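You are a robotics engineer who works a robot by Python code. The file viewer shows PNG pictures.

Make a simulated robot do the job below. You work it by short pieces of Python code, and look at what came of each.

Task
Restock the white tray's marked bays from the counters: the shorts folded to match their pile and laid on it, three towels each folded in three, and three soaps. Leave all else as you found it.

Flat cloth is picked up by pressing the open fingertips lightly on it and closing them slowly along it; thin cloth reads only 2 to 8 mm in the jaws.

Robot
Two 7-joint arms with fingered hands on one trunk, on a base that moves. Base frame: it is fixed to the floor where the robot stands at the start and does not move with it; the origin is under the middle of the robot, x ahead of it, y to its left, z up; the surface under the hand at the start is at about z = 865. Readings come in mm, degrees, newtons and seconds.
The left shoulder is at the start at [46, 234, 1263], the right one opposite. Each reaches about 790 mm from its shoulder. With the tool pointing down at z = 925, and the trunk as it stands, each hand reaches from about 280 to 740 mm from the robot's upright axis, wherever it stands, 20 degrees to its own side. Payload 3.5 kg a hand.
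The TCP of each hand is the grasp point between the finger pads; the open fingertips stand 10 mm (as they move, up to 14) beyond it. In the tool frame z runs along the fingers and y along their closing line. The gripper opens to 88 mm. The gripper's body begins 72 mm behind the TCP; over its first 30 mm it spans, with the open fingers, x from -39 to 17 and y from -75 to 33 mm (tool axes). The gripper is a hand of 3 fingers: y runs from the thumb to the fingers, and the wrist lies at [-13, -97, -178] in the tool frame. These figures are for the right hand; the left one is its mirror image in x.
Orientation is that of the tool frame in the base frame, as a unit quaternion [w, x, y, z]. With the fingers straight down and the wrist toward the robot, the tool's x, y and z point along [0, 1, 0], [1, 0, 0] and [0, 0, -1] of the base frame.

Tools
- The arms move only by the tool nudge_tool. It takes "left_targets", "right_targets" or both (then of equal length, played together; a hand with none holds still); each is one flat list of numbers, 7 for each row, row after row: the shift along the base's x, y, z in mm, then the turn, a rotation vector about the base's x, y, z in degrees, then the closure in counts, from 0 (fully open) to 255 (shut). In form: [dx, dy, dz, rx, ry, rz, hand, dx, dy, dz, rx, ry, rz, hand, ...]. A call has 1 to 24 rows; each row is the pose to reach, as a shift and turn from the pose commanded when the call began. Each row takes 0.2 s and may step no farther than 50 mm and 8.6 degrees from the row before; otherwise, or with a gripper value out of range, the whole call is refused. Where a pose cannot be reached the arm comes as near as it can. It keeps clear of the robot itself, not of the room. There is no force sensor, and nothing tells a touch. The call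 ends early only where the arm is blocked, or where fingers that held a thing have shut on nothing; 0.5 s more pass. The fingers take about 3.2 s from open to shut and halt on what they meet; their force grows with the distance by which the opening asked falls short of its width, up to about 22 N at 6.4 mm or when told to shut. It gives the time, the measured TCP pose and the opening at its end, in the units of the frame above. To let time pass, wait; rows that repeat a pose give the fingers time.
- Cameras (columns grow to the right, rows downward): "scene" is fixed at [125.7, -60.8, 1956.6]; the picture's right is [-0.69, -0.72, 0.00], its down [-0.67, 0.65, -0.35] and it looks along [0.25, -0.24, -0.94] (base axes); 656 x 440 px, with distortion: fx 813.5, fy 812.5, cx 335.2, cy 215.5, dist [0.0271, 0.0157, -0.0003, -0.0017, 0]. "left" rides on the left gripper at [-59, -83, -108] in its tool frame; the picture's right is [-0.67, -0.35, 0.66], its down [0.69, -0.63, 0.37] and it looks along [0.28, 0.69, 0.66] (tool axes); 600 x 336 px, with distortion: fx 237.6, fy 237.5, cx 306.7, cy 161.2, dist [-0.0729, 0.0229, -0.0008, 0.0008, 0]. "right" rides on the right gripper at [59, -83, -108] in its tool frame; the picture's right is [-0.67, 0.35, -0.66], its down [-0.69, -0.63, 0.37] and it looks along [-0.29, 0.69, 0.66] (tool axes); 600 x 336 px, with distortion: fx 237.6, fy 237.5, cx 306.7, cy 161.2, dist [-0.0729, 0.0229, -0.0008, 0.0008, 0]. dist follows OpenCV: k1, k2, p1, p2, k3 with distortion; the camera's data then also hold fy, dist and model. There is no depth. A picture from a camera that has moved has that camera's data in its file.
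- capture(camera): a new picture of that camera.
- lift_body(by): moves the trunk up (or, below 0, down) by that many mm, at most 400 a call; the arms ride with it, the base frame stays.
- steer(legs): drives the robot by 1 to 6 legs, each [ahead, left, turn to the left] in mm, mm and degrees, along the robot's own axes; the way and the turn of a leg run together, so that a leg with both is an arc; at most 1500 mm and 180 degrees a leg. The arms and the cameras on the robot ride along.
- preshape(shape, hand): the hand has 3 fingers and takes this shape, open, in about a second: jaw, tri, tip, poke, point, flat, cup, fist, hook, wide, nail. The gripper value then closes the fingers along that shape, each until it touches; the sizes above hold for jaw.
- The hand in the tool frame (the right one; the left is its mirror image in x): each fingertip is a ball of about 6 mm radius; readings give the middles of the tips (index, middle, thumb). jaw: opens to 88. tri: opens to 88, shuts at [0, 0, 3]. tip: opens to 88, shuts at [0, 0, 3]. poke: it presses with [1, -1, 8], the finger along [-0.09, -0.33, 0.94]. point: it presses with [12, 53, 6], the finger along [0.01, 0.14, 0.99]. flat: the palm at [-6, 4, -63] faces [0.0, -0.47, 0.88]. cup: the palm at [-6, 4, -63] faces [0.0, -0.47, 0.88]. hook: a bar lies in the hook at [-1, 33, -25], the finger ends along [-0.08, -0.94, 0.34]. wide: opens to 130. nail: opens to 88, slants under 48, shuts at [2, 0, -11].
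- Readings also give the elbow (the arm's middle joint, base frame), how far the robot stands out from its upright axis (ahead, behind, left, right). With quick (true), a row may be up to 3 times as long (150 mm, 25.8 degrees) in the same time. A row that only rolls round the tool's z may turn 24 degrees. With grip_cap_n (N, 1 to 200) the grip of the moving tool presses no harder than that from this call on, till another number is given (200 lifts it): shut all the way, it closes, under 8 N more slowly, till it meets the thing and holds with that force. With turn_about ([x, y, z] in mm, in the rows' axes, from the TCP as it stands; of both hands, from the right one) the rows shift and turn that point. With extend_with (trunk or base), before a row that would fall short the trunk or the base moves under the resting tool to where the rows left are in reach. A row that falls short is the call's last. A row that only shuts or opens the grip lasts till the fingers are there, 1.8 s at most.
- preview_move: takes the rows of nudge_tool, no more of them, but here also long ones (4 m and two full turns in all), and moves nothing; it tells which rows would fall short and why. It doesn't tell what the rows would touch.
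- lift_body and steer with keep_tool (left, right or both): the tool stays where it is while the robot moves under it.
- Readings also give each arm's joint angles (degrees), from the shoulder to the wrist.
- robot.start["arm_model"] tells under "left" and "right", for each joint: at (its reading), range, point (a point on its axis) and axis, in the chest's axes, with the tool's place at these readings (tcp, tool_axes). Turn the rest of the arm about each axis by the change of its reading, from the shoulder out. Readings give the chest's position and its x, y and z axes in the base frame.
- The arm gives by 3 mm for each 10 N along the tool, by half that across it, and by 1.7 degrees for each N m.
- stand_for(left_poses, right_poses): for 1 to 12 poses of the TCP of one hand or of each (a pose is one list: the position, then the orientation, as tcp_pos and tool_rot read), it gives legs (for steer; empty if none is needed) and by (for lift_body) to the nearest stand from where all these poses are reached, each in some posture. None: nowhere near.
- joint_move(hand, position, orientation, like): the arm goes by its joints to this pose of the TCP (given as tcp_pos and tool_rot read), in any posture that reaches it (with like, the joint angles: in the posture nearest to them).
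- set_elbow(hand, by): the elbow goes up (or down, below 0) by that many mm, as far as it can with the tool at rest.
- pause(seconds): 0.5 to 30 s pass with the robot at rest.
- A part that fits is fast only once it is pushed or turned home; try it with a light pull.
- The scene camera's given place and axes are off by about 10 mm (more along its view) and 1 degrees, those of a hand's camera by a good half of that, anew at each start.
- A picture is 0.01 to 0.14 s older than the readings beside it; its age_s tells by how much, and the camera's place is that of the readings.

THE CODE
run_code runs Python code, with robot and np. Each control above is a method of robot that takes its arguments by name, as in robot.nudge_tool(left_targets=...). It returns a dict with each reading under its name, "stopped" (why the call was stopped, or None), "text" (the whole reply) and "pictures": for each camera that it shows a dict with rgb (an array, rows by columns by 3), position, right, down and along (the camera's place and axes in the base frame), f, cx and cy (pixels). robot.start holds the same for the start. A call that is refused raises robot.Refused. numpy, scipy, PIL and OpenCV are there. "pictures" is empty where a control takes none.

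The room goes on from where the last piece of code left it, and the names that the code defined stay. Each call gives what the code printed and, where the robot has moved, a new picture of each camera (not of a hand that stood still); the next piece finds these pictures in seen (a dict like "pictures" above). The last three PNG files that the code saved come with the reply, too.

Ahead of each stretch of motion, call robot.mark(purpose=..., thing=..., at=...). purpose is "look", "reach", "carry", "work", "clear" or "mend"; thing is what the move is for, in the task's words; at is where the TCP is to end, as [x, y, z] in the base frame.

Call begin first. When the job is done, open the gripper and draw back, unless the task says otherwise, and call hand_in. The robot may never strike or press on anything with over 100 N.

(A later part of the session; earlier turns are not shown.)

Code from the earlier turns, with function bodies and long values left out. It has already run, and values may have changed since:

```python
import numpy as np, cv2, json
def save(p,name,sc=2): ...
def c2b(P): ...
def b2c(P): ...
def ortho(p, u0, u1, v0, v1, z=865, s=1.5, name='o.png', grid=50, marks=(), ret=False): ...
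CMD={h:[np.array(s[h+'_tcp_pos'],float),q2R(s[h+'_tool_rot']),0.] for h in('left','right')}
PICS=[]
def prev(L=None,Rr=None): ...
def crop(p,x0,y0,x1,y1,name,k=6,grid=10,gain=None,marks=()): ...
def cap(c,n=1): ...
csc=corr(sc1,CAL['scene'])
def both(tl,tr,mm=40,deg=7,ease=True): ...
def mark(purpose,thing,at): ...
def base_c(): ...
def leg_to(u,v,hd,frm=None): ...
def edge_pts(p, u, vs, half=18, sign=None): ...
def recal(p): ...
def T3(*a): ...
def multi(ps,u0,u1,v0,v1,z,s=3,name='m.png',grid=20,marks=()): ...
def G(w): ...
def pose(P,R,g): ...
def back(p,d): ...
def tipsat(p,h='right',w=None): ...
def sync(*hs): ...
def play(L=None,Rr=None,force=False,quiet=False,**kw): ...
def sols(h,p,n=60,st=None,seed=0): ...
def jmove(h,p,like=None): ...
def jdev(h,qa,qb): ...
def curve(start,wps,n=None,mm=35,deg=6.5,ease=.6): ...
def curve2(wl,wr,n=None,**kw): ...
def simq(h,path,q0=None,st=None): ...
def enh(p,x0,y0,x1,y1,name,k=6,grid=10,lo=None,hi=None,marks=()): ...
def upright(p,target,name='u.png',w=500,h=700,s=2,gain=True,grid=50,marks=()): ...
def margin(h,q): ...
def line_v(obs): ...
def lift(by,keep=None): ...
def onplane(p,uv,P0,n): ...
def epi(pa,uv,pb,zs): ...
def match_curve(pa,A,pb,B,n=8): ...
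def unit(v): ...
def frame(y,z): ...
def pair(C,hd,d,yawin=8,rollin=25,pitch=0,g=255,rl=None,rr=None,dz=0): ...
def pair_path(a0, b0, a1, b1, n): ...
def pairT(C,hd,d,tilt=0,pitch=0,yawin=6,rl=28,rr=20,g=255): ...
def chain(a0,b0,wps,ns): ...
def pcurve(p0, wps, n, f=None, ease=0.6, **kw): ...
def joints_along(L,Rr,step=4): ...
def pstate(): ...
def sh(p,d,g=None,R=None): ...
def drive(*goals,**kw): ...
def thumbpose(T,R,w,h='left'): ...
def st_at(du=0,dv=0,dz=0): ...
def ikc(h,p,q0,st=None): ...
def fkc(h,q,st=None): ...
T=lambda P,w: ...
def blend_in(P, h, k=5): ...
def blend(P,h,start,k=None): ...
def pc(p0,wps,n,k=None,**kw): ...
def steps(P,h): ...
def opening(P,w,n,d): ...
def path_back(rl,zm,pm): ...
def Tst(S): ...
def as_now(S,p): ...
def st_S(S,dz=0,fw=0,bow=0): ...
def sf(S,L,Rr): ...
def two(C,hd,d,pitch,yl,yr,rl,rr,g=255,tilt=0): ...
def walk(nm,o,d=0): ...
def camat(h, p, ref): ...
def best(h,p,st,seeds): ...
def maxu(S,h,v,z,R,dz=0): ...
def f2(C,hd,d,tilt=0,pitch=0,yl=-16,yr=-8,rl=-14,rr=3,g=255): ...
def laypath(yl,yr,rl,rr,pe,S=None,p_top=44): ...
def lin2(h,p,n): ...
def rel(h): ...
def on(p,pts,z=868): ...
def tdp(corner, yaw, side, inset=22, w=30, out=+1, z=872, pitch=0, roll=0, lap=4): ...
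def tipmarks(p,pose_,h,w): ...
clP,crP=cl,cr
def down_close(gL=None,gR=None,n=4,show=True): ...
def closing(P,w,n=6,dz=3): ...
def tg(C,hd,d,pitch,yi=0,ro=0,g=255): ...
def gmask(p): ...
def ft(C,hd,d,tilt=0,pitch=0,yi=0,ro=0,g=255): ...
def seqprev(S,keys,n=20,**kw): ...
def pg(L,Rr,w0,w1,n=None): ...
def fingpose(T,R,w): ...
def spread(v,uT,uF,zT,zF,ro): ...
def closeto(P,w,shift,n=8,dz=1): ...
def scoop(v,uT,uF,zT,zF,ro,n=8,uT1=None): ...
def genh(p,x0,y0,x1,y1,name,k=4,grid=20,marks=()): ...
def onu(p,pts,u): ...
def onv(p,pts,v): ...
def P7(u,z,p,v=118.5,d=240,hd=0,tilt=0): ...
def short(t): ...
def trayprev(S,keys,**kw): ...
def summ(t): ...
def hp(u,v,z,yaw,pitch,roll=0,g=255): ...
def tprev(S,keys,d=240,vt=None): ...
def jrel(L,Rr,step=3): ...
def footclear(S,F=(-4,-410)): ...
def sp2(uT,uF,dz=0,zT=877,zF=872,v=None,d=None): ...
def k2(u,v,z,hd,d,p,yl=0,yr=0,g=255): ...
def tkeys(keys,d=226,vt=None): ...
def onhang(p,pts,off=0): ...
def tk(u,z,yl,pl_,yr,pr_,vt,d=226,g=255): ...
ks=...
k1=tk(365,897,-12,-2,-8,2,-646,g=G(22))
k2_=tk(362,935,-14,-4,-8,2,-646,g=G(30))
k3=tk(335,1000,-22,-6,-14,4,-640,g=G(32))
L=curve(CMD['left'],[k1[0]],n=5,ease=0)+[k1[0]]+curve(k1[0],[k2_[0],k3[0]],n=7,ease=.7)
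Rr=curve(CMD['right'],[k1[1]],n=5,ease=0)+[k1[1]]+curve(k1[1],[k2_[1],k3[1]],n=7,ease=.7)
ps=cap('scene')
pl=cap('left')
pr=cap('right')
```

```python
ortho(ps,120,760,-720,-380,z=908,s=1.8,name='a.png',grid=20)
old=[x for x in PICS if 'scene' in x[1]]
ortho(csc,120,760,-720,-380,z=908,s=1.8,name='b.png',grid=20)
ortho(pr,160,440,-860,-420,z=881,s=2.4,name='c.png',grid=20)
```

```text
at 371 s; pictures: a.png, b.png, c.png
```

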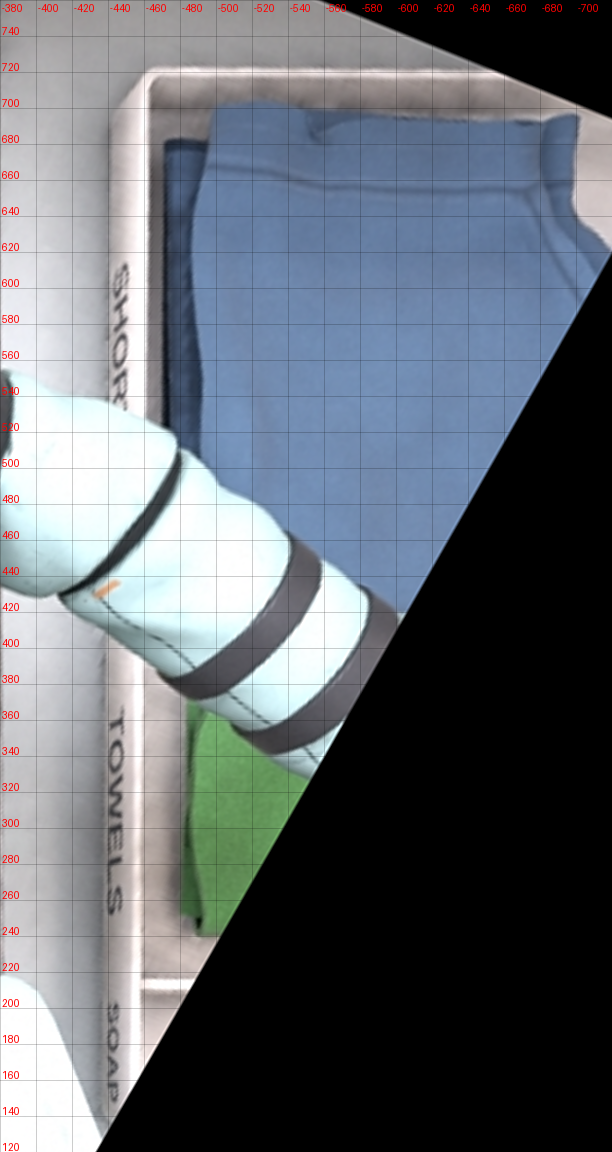

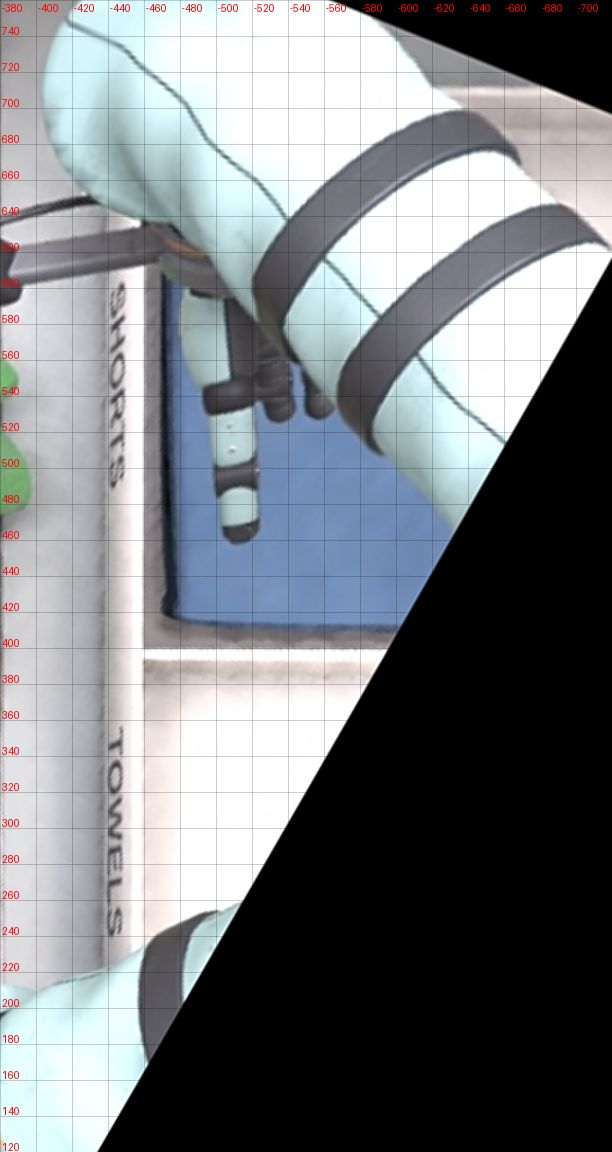

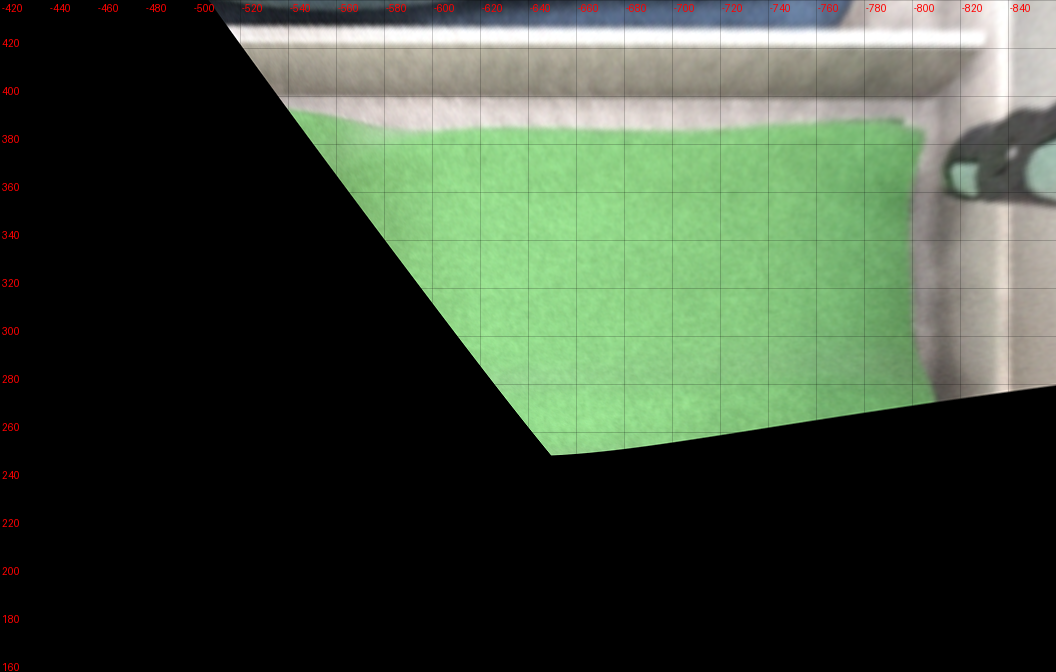

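```python
ps4=cap('scene',4)
crop(ps4,280,60,440,160,'a.png',k=8,gain=1.3)
save(clP,'l.png',2);save(crP,'r.png',2)
print(b2c(clP['position']),b2c(crP['position']))
```

```text
[ 540.6 -219.2 1008.8] [ 511.7 -342.2 1011.8]
at 371 s; pictures: a.png, l.png, r.png
```

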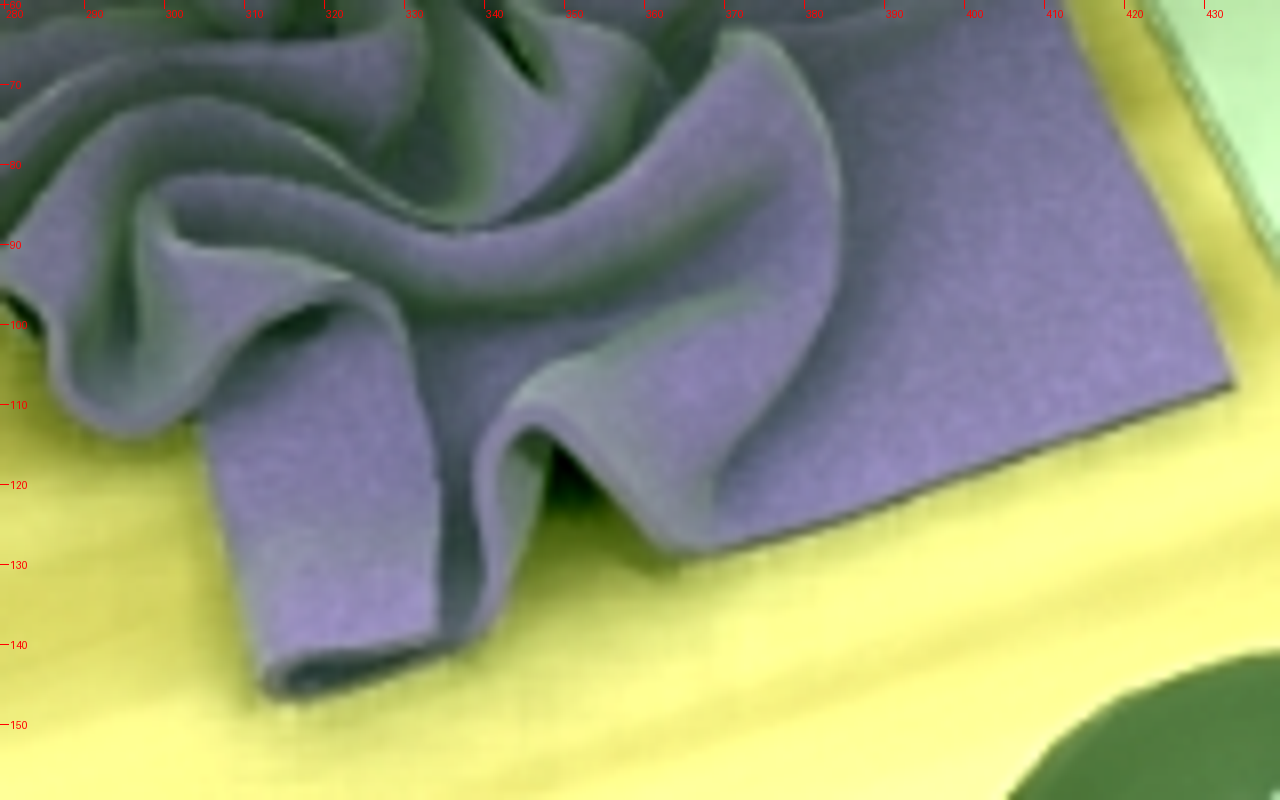

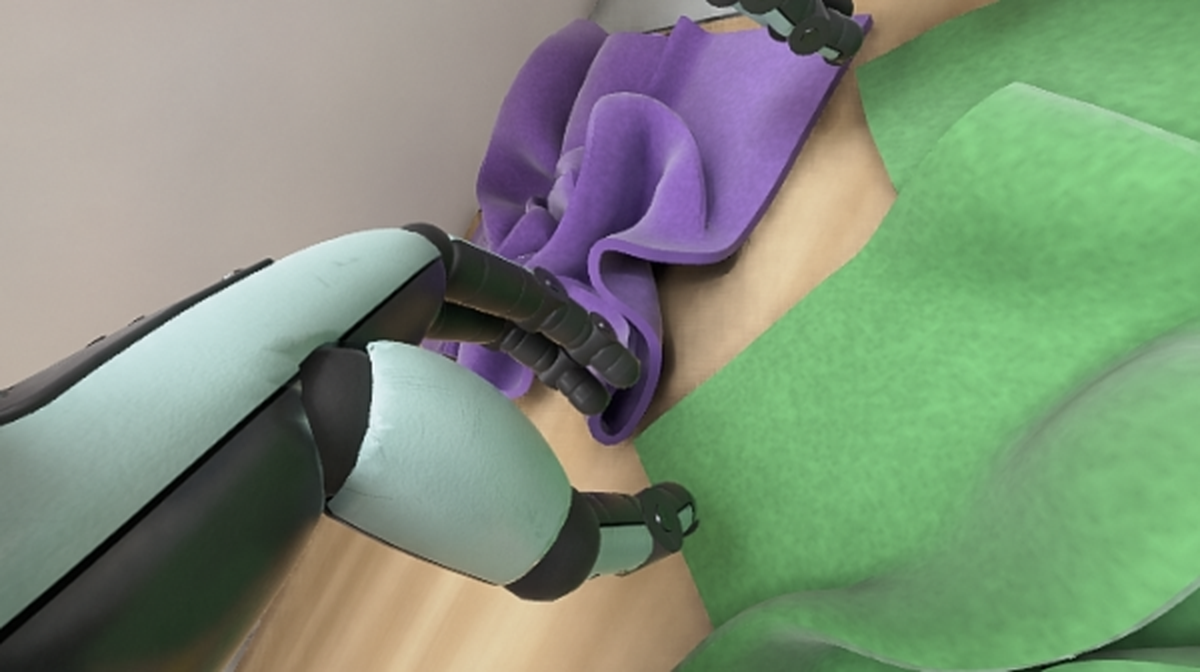

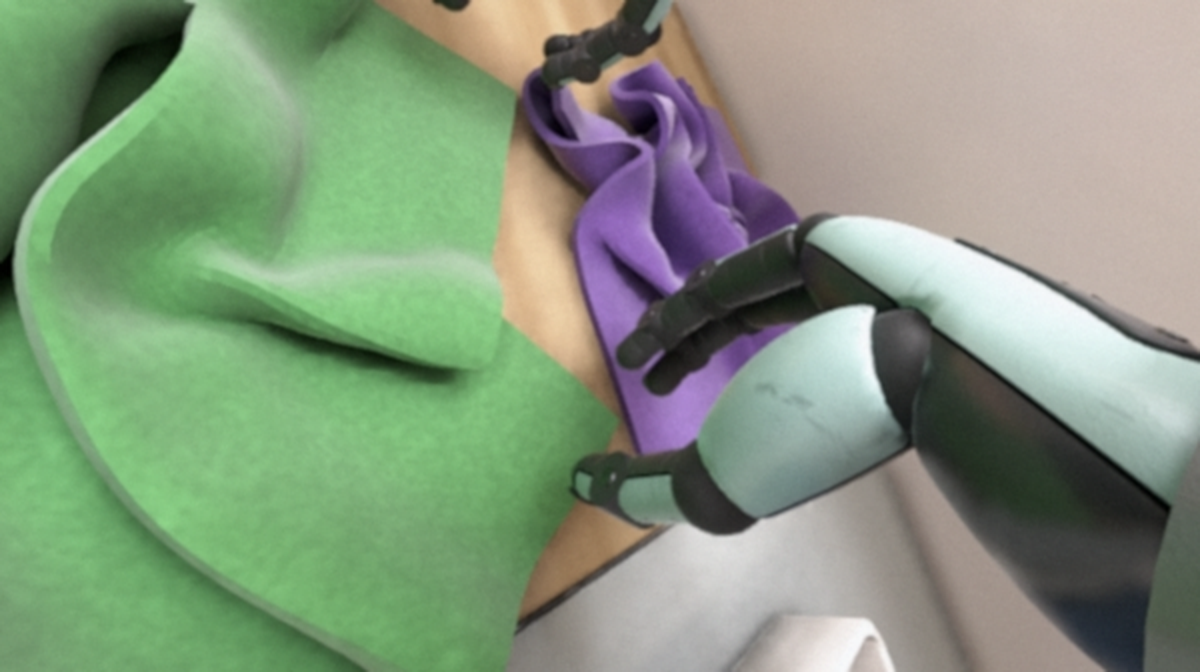

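```python
ortho(ps4,620,800,-400,-150,z=872,s=4.5,name='a.png',grid=20)
def pgr(z=875,dz=0,g=None):
    gl=tdp((659,-202),-12,+1,inset=0,w=34,out=-1,z=z+3+dz,roll=-10,lap=6)
    gr=tdp((653,-372),12,-1,inset=22,w=32,out=-1,z=z+dz,roll=10,lap=6)
    if g is not None: gl=(gl[0],gl[1],g);gr=(gr[0],gr[1],g)
    return gl,gr
print([b2c(p[0]) for p in pgr()])
for S in [(10,-130,-12),(30,-135,-12),(50,-140,-12),(30,-140,-20),(50,-145,-20),(30,-150,-5)]:
    ks=[pgr(dz=50),pgr(),k2(630,-275,1000,-5,190,10,-6,6),k2(540,-265,1200,-8,205,25,-3,3),k2(480,-250,1335,-10,208,35)]
    L,Rr=curve2([as_now(S,k[0]) for k in ks],[as_now(S,k[1]) for k in ks])
    print(S,footclear(S),len(L),summ(prev(L,Rr)))
```

```text
[array([ 687.4, -208. ,  878. ]), array([ 675.8, -344.7,  875. ])]
(10, -130, -12) 77 29 r 8-11 the arm is stretched
(30, -135, -12) 76 29 r 9-10 the arm is stretched
(50, -140, -12) 75 29 OK
(30, -140, -20) 65 32 r 9-12 the arm is stretched
(50, -145, -20) 67 32 r 10-11 the arm is stretched
(30, -150, -5) 62 27 OK
at 371 s; pictures: scene, a.png
```

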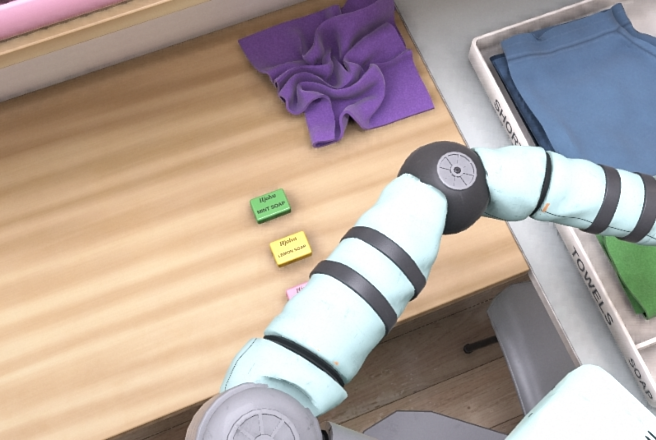

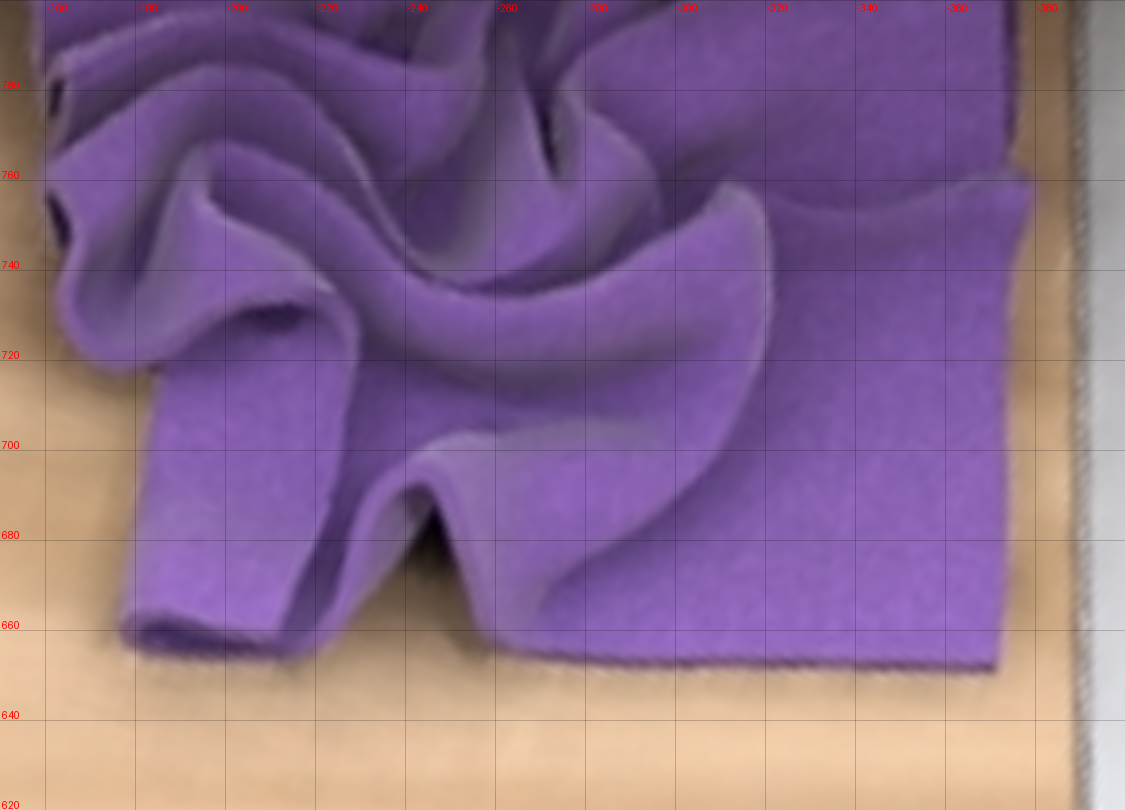

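```python
def pgr(z=875,dz=0,g=None):
    gl=tdp((656,-196),-12,+1,inset=0,w=34,out=-1,z=z+3+dz,roll=-10,lap=5)
    gr=tdp((653,-372),10,-1,inset=22,w=32,out=-1,z=z+dz,roll=10,lap=5)
    if g is not None: gl=(gl[0],gl[1],g);gr=(gr[0],gr[1],g)
    return gl,gr
hl,hr=pgr(dz=55)
mark('reach','purple towel',(hl[0]+hr[0])/2)
r=drive((42,-145,-6))
L,Rr=curve2([sh(hl,[-50,-15,50]),hl],[sh(hr,[-20,-35,50]),hr],n=12,ease=.8)
print(len(L),prev(L,Rr))
r=play(L,Rr)
ps=cap('scene'); pl=cap('left',2); pr=cap('right',2)
save(pl,'l.png',2); save(pr,'r.png',2)
```

```text
drive [[4.0, -27.0, 32.0]] -> [  41.9 -148.1   -5.9] None
t=374.0 left c=[ 501.1 -334.7 1000.1] err=[0. 0. 0.] 0.0deg w=33.0 q=[93, 4, -83, 70, 90, -101, 137]
   right c=[ 623.3 -525.3 1000.3] err=[0. 0. 0.] 0.0deg w=32.2 q=[48, 51, -27, 72, 90, -70, 10]
12 every row is in reach
t=376.9 left c=[ 683.8 -200.8  933. ] err=[0.4 1.  0. ] 0.1deg w=34.2 q=[76, 21, -76, 53, 71, -52, 70]
   right c=[ 675.7 -345.2  930.6] err=[-0.   0.5  0.6] 0.4deg w=32.2 q=[58, 27, -39, 56, 70, -63, 32]
at 377 s; pictures: scene, right, left, l.png, r.png
```

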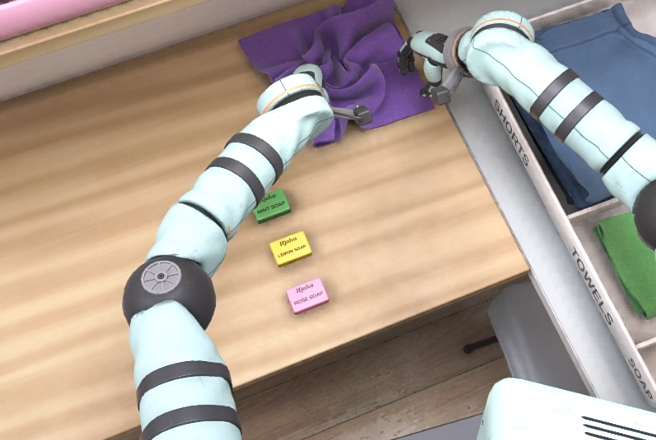

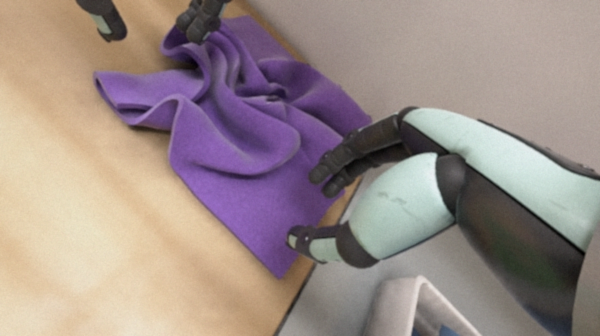

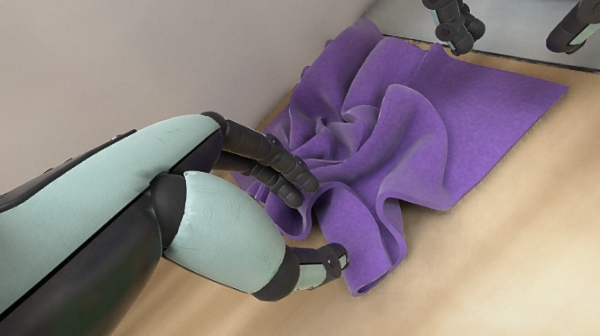

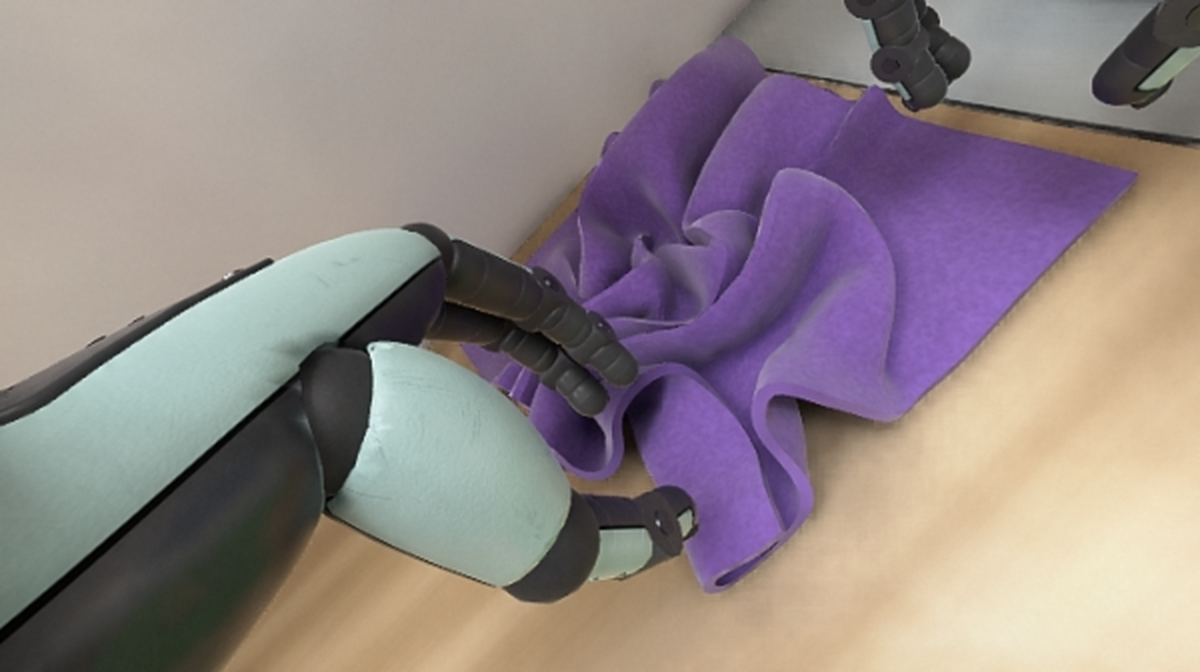

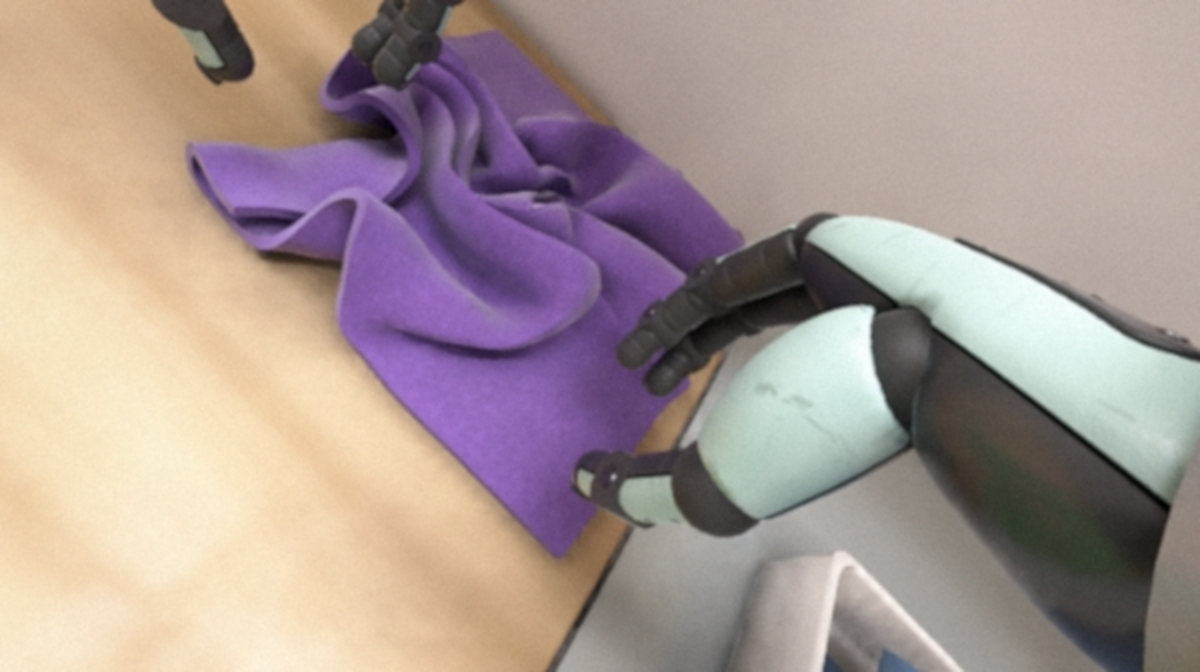

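```python
for nm,a,b in[('roll',(708,588),(190,150)),('tip',(783,537),(237,212)),('rcorner',(1137,175),(560,558)),('hump',(775,385),(355,192)),('loop',(665,366),(415,120))]:
    print(nm,T3((pl,(a[0]/2,a[1]/2)),(pr,(b[0]/2,b[1]/2))))
gl=tdp((655,-196),-12,+1,inset=0,w=30,out=-1,z=878,roll=-10,lap=5)
gr=tdp((652,-372),10,-1,inset=22,w=32,out=-1,z=875,roll=10,lap=5)
def tipw(p,h,w):
    s=1 if h=='right' else -1
    T=np.array([[5*s,w/2+6,2.5],[-9*s,w/2+6,3],[0,-w/2-6,2]]);return b2c(T@p[1].as_matrix().T+p[0])
print(tipw(gl,'left',30),tipw(gr,'right',32))
ortho(pl,620,760,-400,-150,z=872,s=4.5,name='a.png',grid=20,marks=list(tipw(gl,'left',30))+list(tipw(gr,'right',32)))
ortho(pr,620,760,-400,-150,z=870,s=4.5,name='b.png',grid=20,marks=list(tipw(gl,'left',30))+list(tipw(gr,'right',32)))
```

```text
roll (array([ 658.4, -179.6,  881.7]), array([0.1, 0.1]))
tip (array([ 654.2, -208.1,  882. ]), array([0.7, 0.7]))
rcorner (array([ 655.3, -373.9,  867.2]), array([0.2, 0.2]))
hump (array([ 672.9, -238.1,  915.6]), array([0.5, 0.5]))
loop (array([ 707.6, -221.4,  917.5]), array([3., 3.]))
[[ 699.9 -211.   876.4]
 [ 702.7 -197.6  873.5]
 [ 659.8 -197.4  876. ]] [[ 695.5 -336.5  873.4]
 [ 697.9 -350.   870.5]
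 [ 653.  -349.1  873. ]]
at 377 s; pictures: a.png, b.png
```

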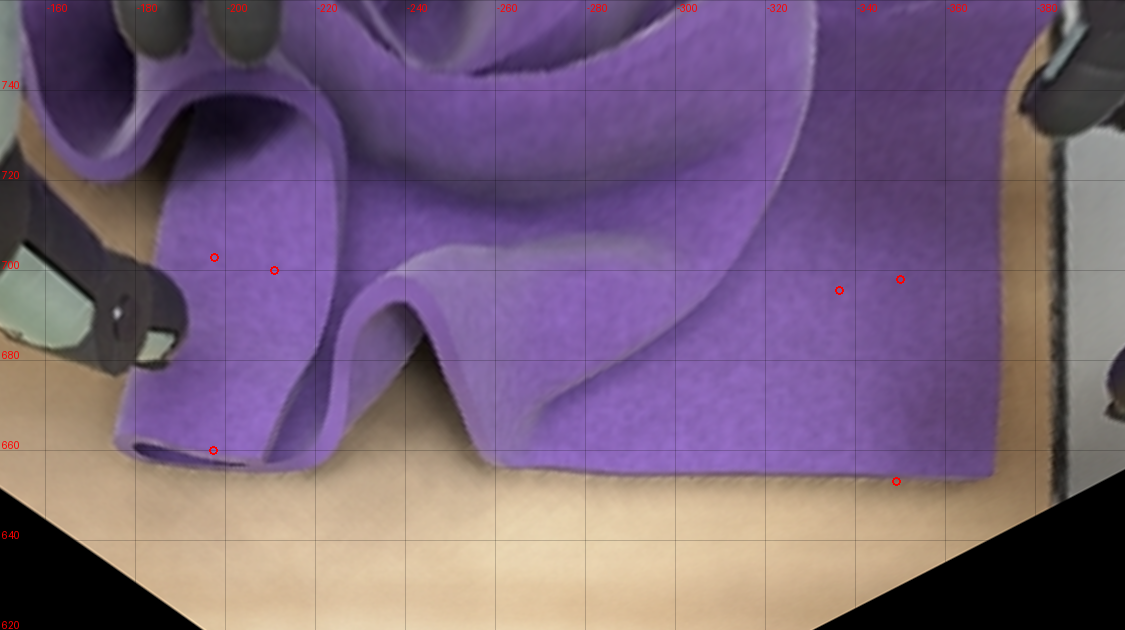

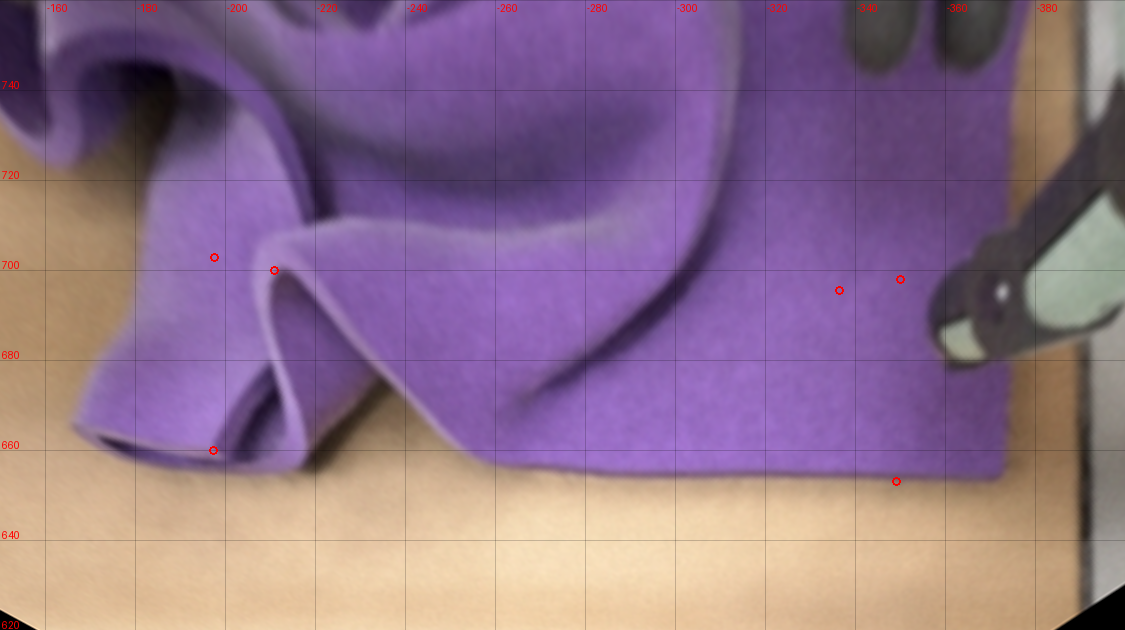

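```python
gl=tdp((655,-196),-12,+1,inset=0,w=26,out=-1,z=878.5,roll=-10,lap=5)
gr=tdp((658,-373),10,-1,inset=23,w=28,out=-1,z=875.5,roll=10,lap=5)
L,Rr=curve2([sh(gl,[-10,1,18]),gl],[sh(gr,[0,0,18]),gr],n=6,ease=.8)
L+=closing(gl,26,n=7,dz=2);Rr+=closing(gr,28,n=7,dz=2)
mark('reach','purple towel',(gl[0]+gr[0])/2)
r=play(L,Rr)
ps=cap('scene'); pl=cap('left',2); pr=cap('right',2)
save(pl,'l.png',2); save(pr,'r.png',2)
```

```text
t=380.7 left c=[ 679.  -200.3  881.4] err=[0.6 0.7 0.9] 0.2deg w=5.2 q=[73, 16, -79, 45, 68, -45, 67]
   right c=[ 679.3 -344.9  878.8] err=[0.7 1.1 1.3] 0.4deg w=5.8 q=[57, 22, -39, 45, 69, -54, 22]
at 381 s; pictures: scene, right, left, l.png, r.png
```

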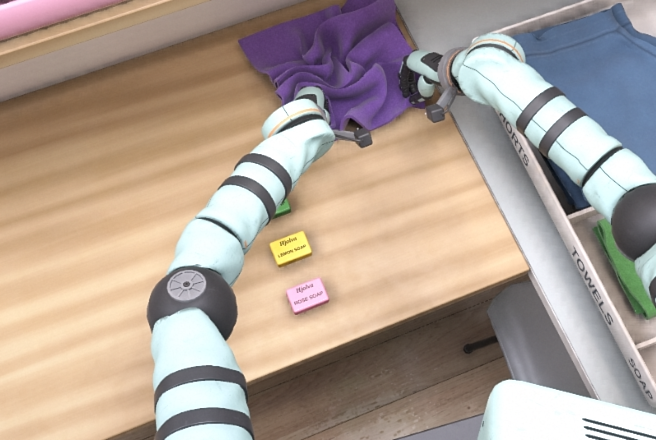

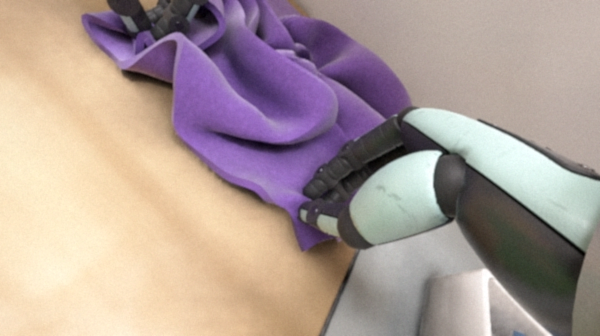

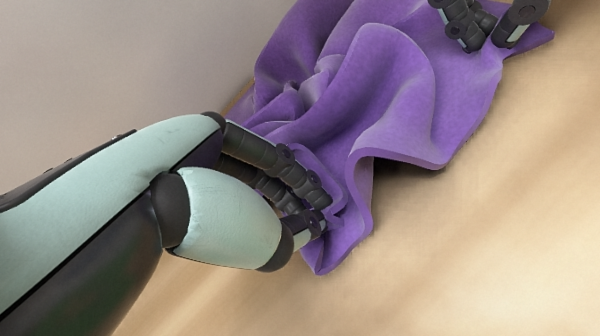

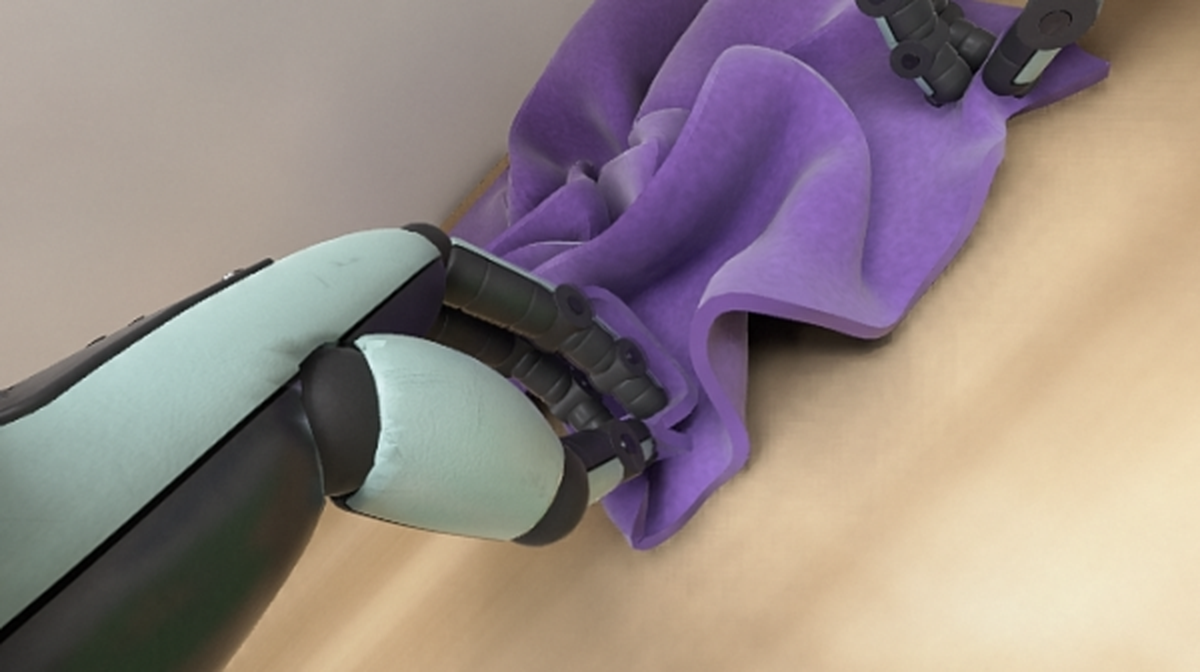

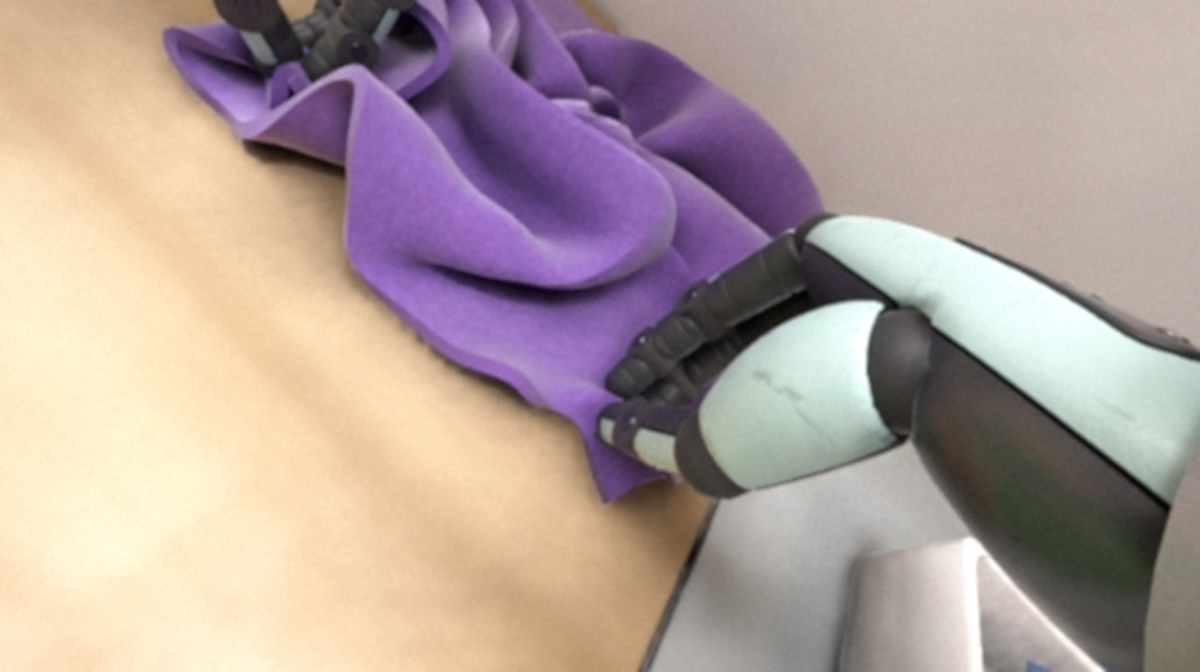

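```python
def k3_(u,v,z,hd,d,p,yl=0,yr=0,rl=-3,rr=3,g=255): return two((u,v,z),hd,d,p,yl,yr,rl,rr,g)
ks=[k3_(676,-272,915,0,156,3,-10,9,-10,10),k3_(640,-270,1020,-3,205,14,0,4,-8,6)]
L,Rr=curve2([k[0] for k in ks],[k[1] for k in ks],n=10,ease=.7)
mark('carry','purple towel',c2b([480,-250,1335]))
r=play(L,Rr)
ps=cap('scene'); pl=cap('left',2); pr=cap('right',2)
save(ps,'s.png',2);save(pl,'l.png',2); save(pr,'r.png',2)
```

```text
t=383.6 left c=[ 645.2 -167.1 1020.2] err=[-0.2  0.5  0.2] 0.3deg w=2.0 q=[78, 37, -77, 90, 53, -77, 112]
   right c=[ 634.9 -372.4 1020.3] err=[ 0.3 -0.   0.3] 0.1deg w=4.2 q=[48, 40, -35, 93, 51, -75, 64]
at 384 s; pictures: scene, right, left, s.png, l.png, r.png
```

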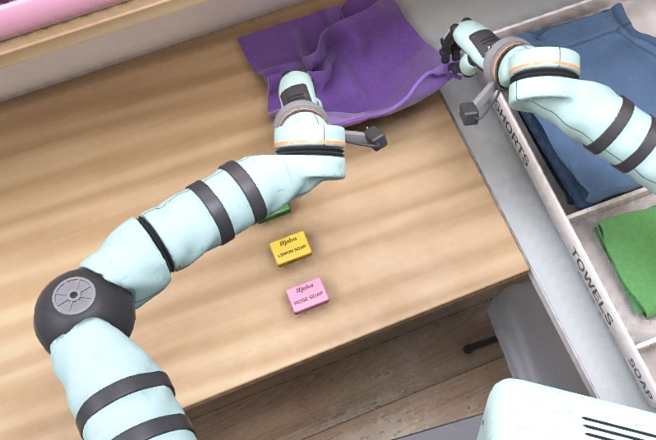

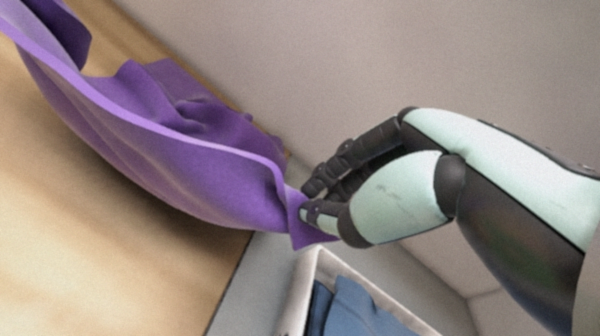

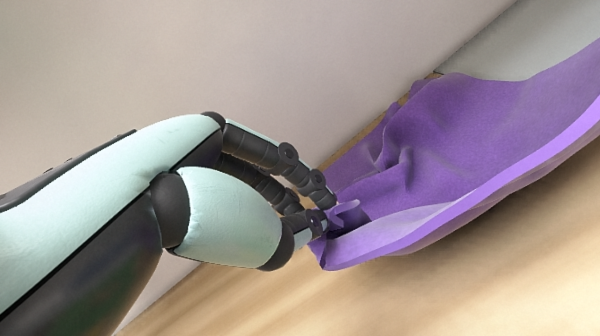

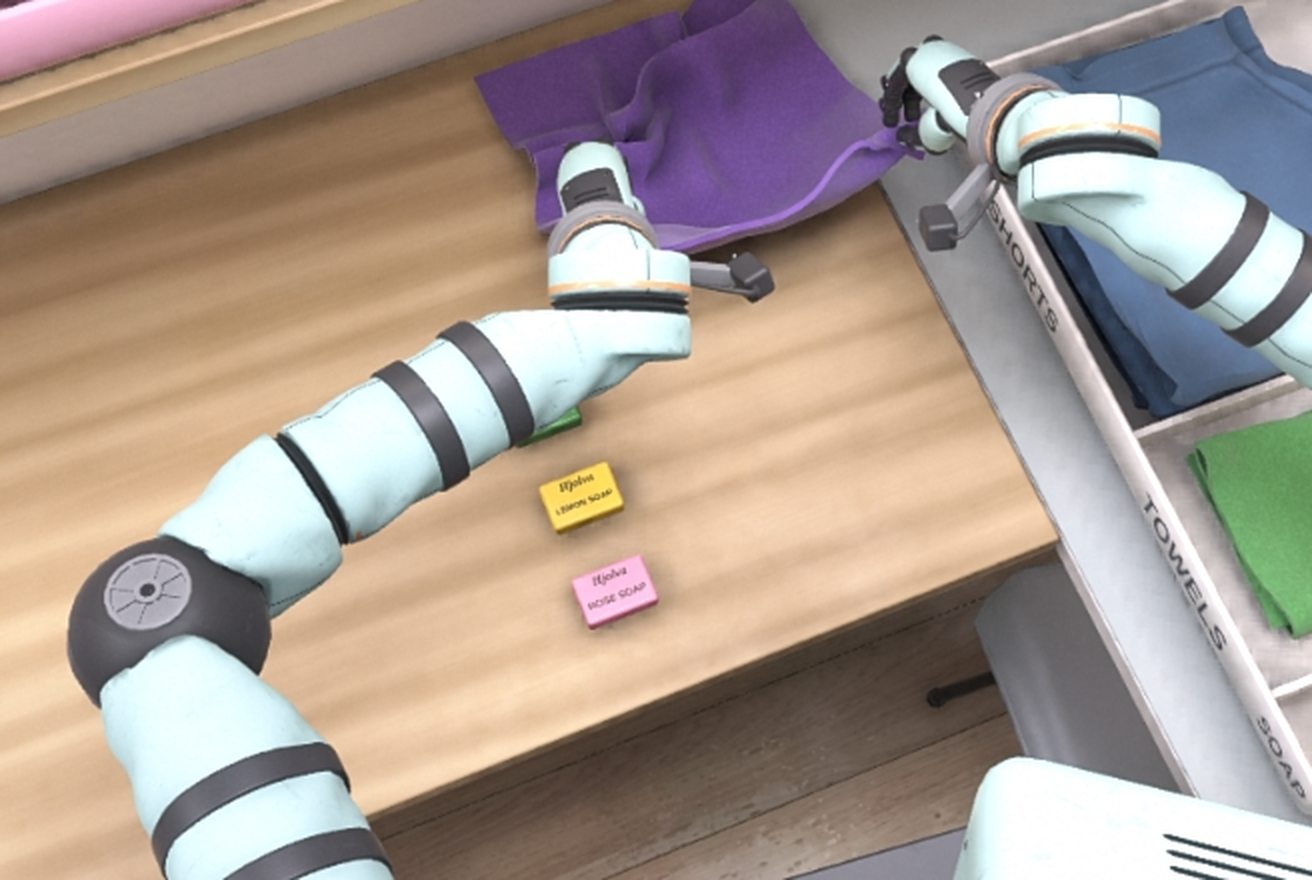

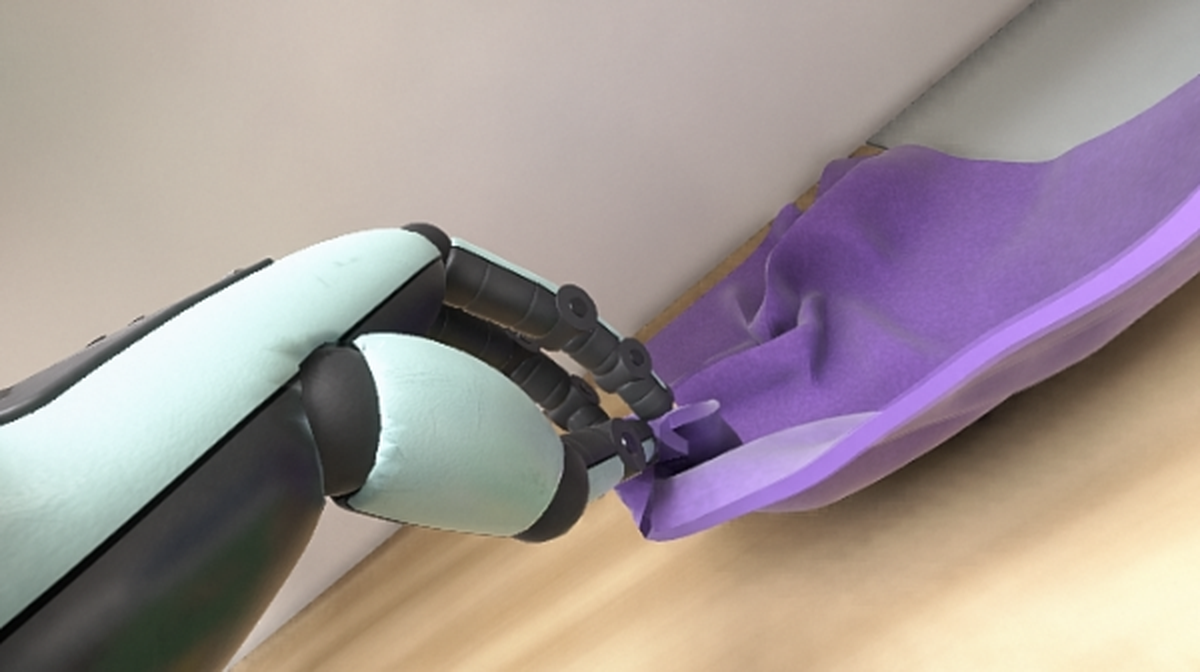

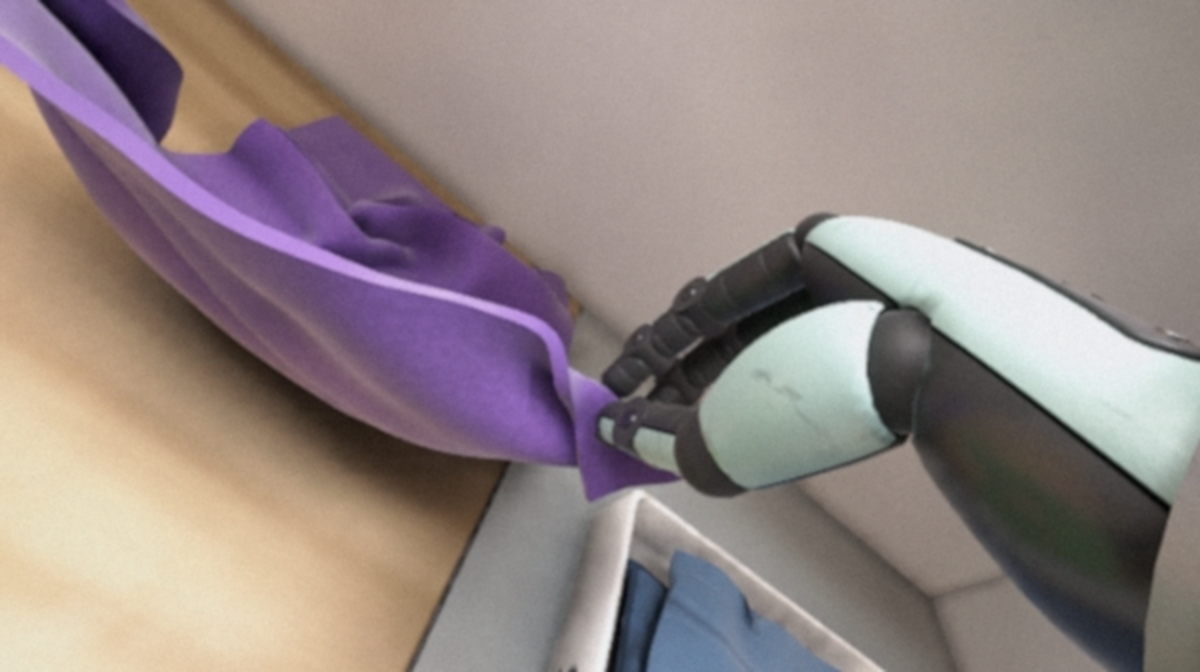

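```python
ks=[k3_(592,-280,1130,-5,218,22,2,2,-6,5),k3_(528,-283,1255,-6,224,30,0,0,-4,3),k3_(488,-265,1342,-6,226,36,0,0)]
L,Rr=curve2([k[0] for k in ks],[k[1] for k in ks],n=16,ease=.7)
print(prev(L,Rr)); jrel(L,Rr,8)
r=play(L,Rr)
ps=cap('scene'); pl=cap('left',2); pr=cap('right',2)
save(ps,'s.png',2);save(pl,'l.png',2); save(pr,'r.png',2)
```

```text
every row is in reach
l 7 [  91   43  -70  112   68 -107  128] 0 tcp [ 534.  -25. 1183.] elb [ 364.  298. 1292.] wr [ 374.   11. 1301.]
l 15 [ 110   51  -63  124   91 -124  135] 0 tcp [ 458.   -4. 1342.] elb [ 331.  312. 1395.] wr [ 276.   32. 1427.]
r 7 [  51   51  -24  122   63 -102   86] 0 tcp [ 513. -245. 1181.] elb [ 208. -452. 1150.] wr [ 349. -252. 1300.]
r 15 [  73   61  -20  133   90 -129  110] 0 tcp [ 434. -229. 1342.] elb [ 222. -463. 1266.] wr [ 250. -229. 1430.]
t=387.9 left c=[ 500.3 -152.1 1342.3] err=[0.5 0.5 0.3] 0.2deg w=1.5 q=[110, 52, -63, 124, 91, -123, 135]
   right c=[ 476.  -377.  1342.2] err=[-0.2  0.3  0.2] 0.3deg w=3.2 q=[74, 61, -22, 133, 91, -129, 111]
at 388 s; pictures: scene, right, left, s.png, l.png, r.png
```

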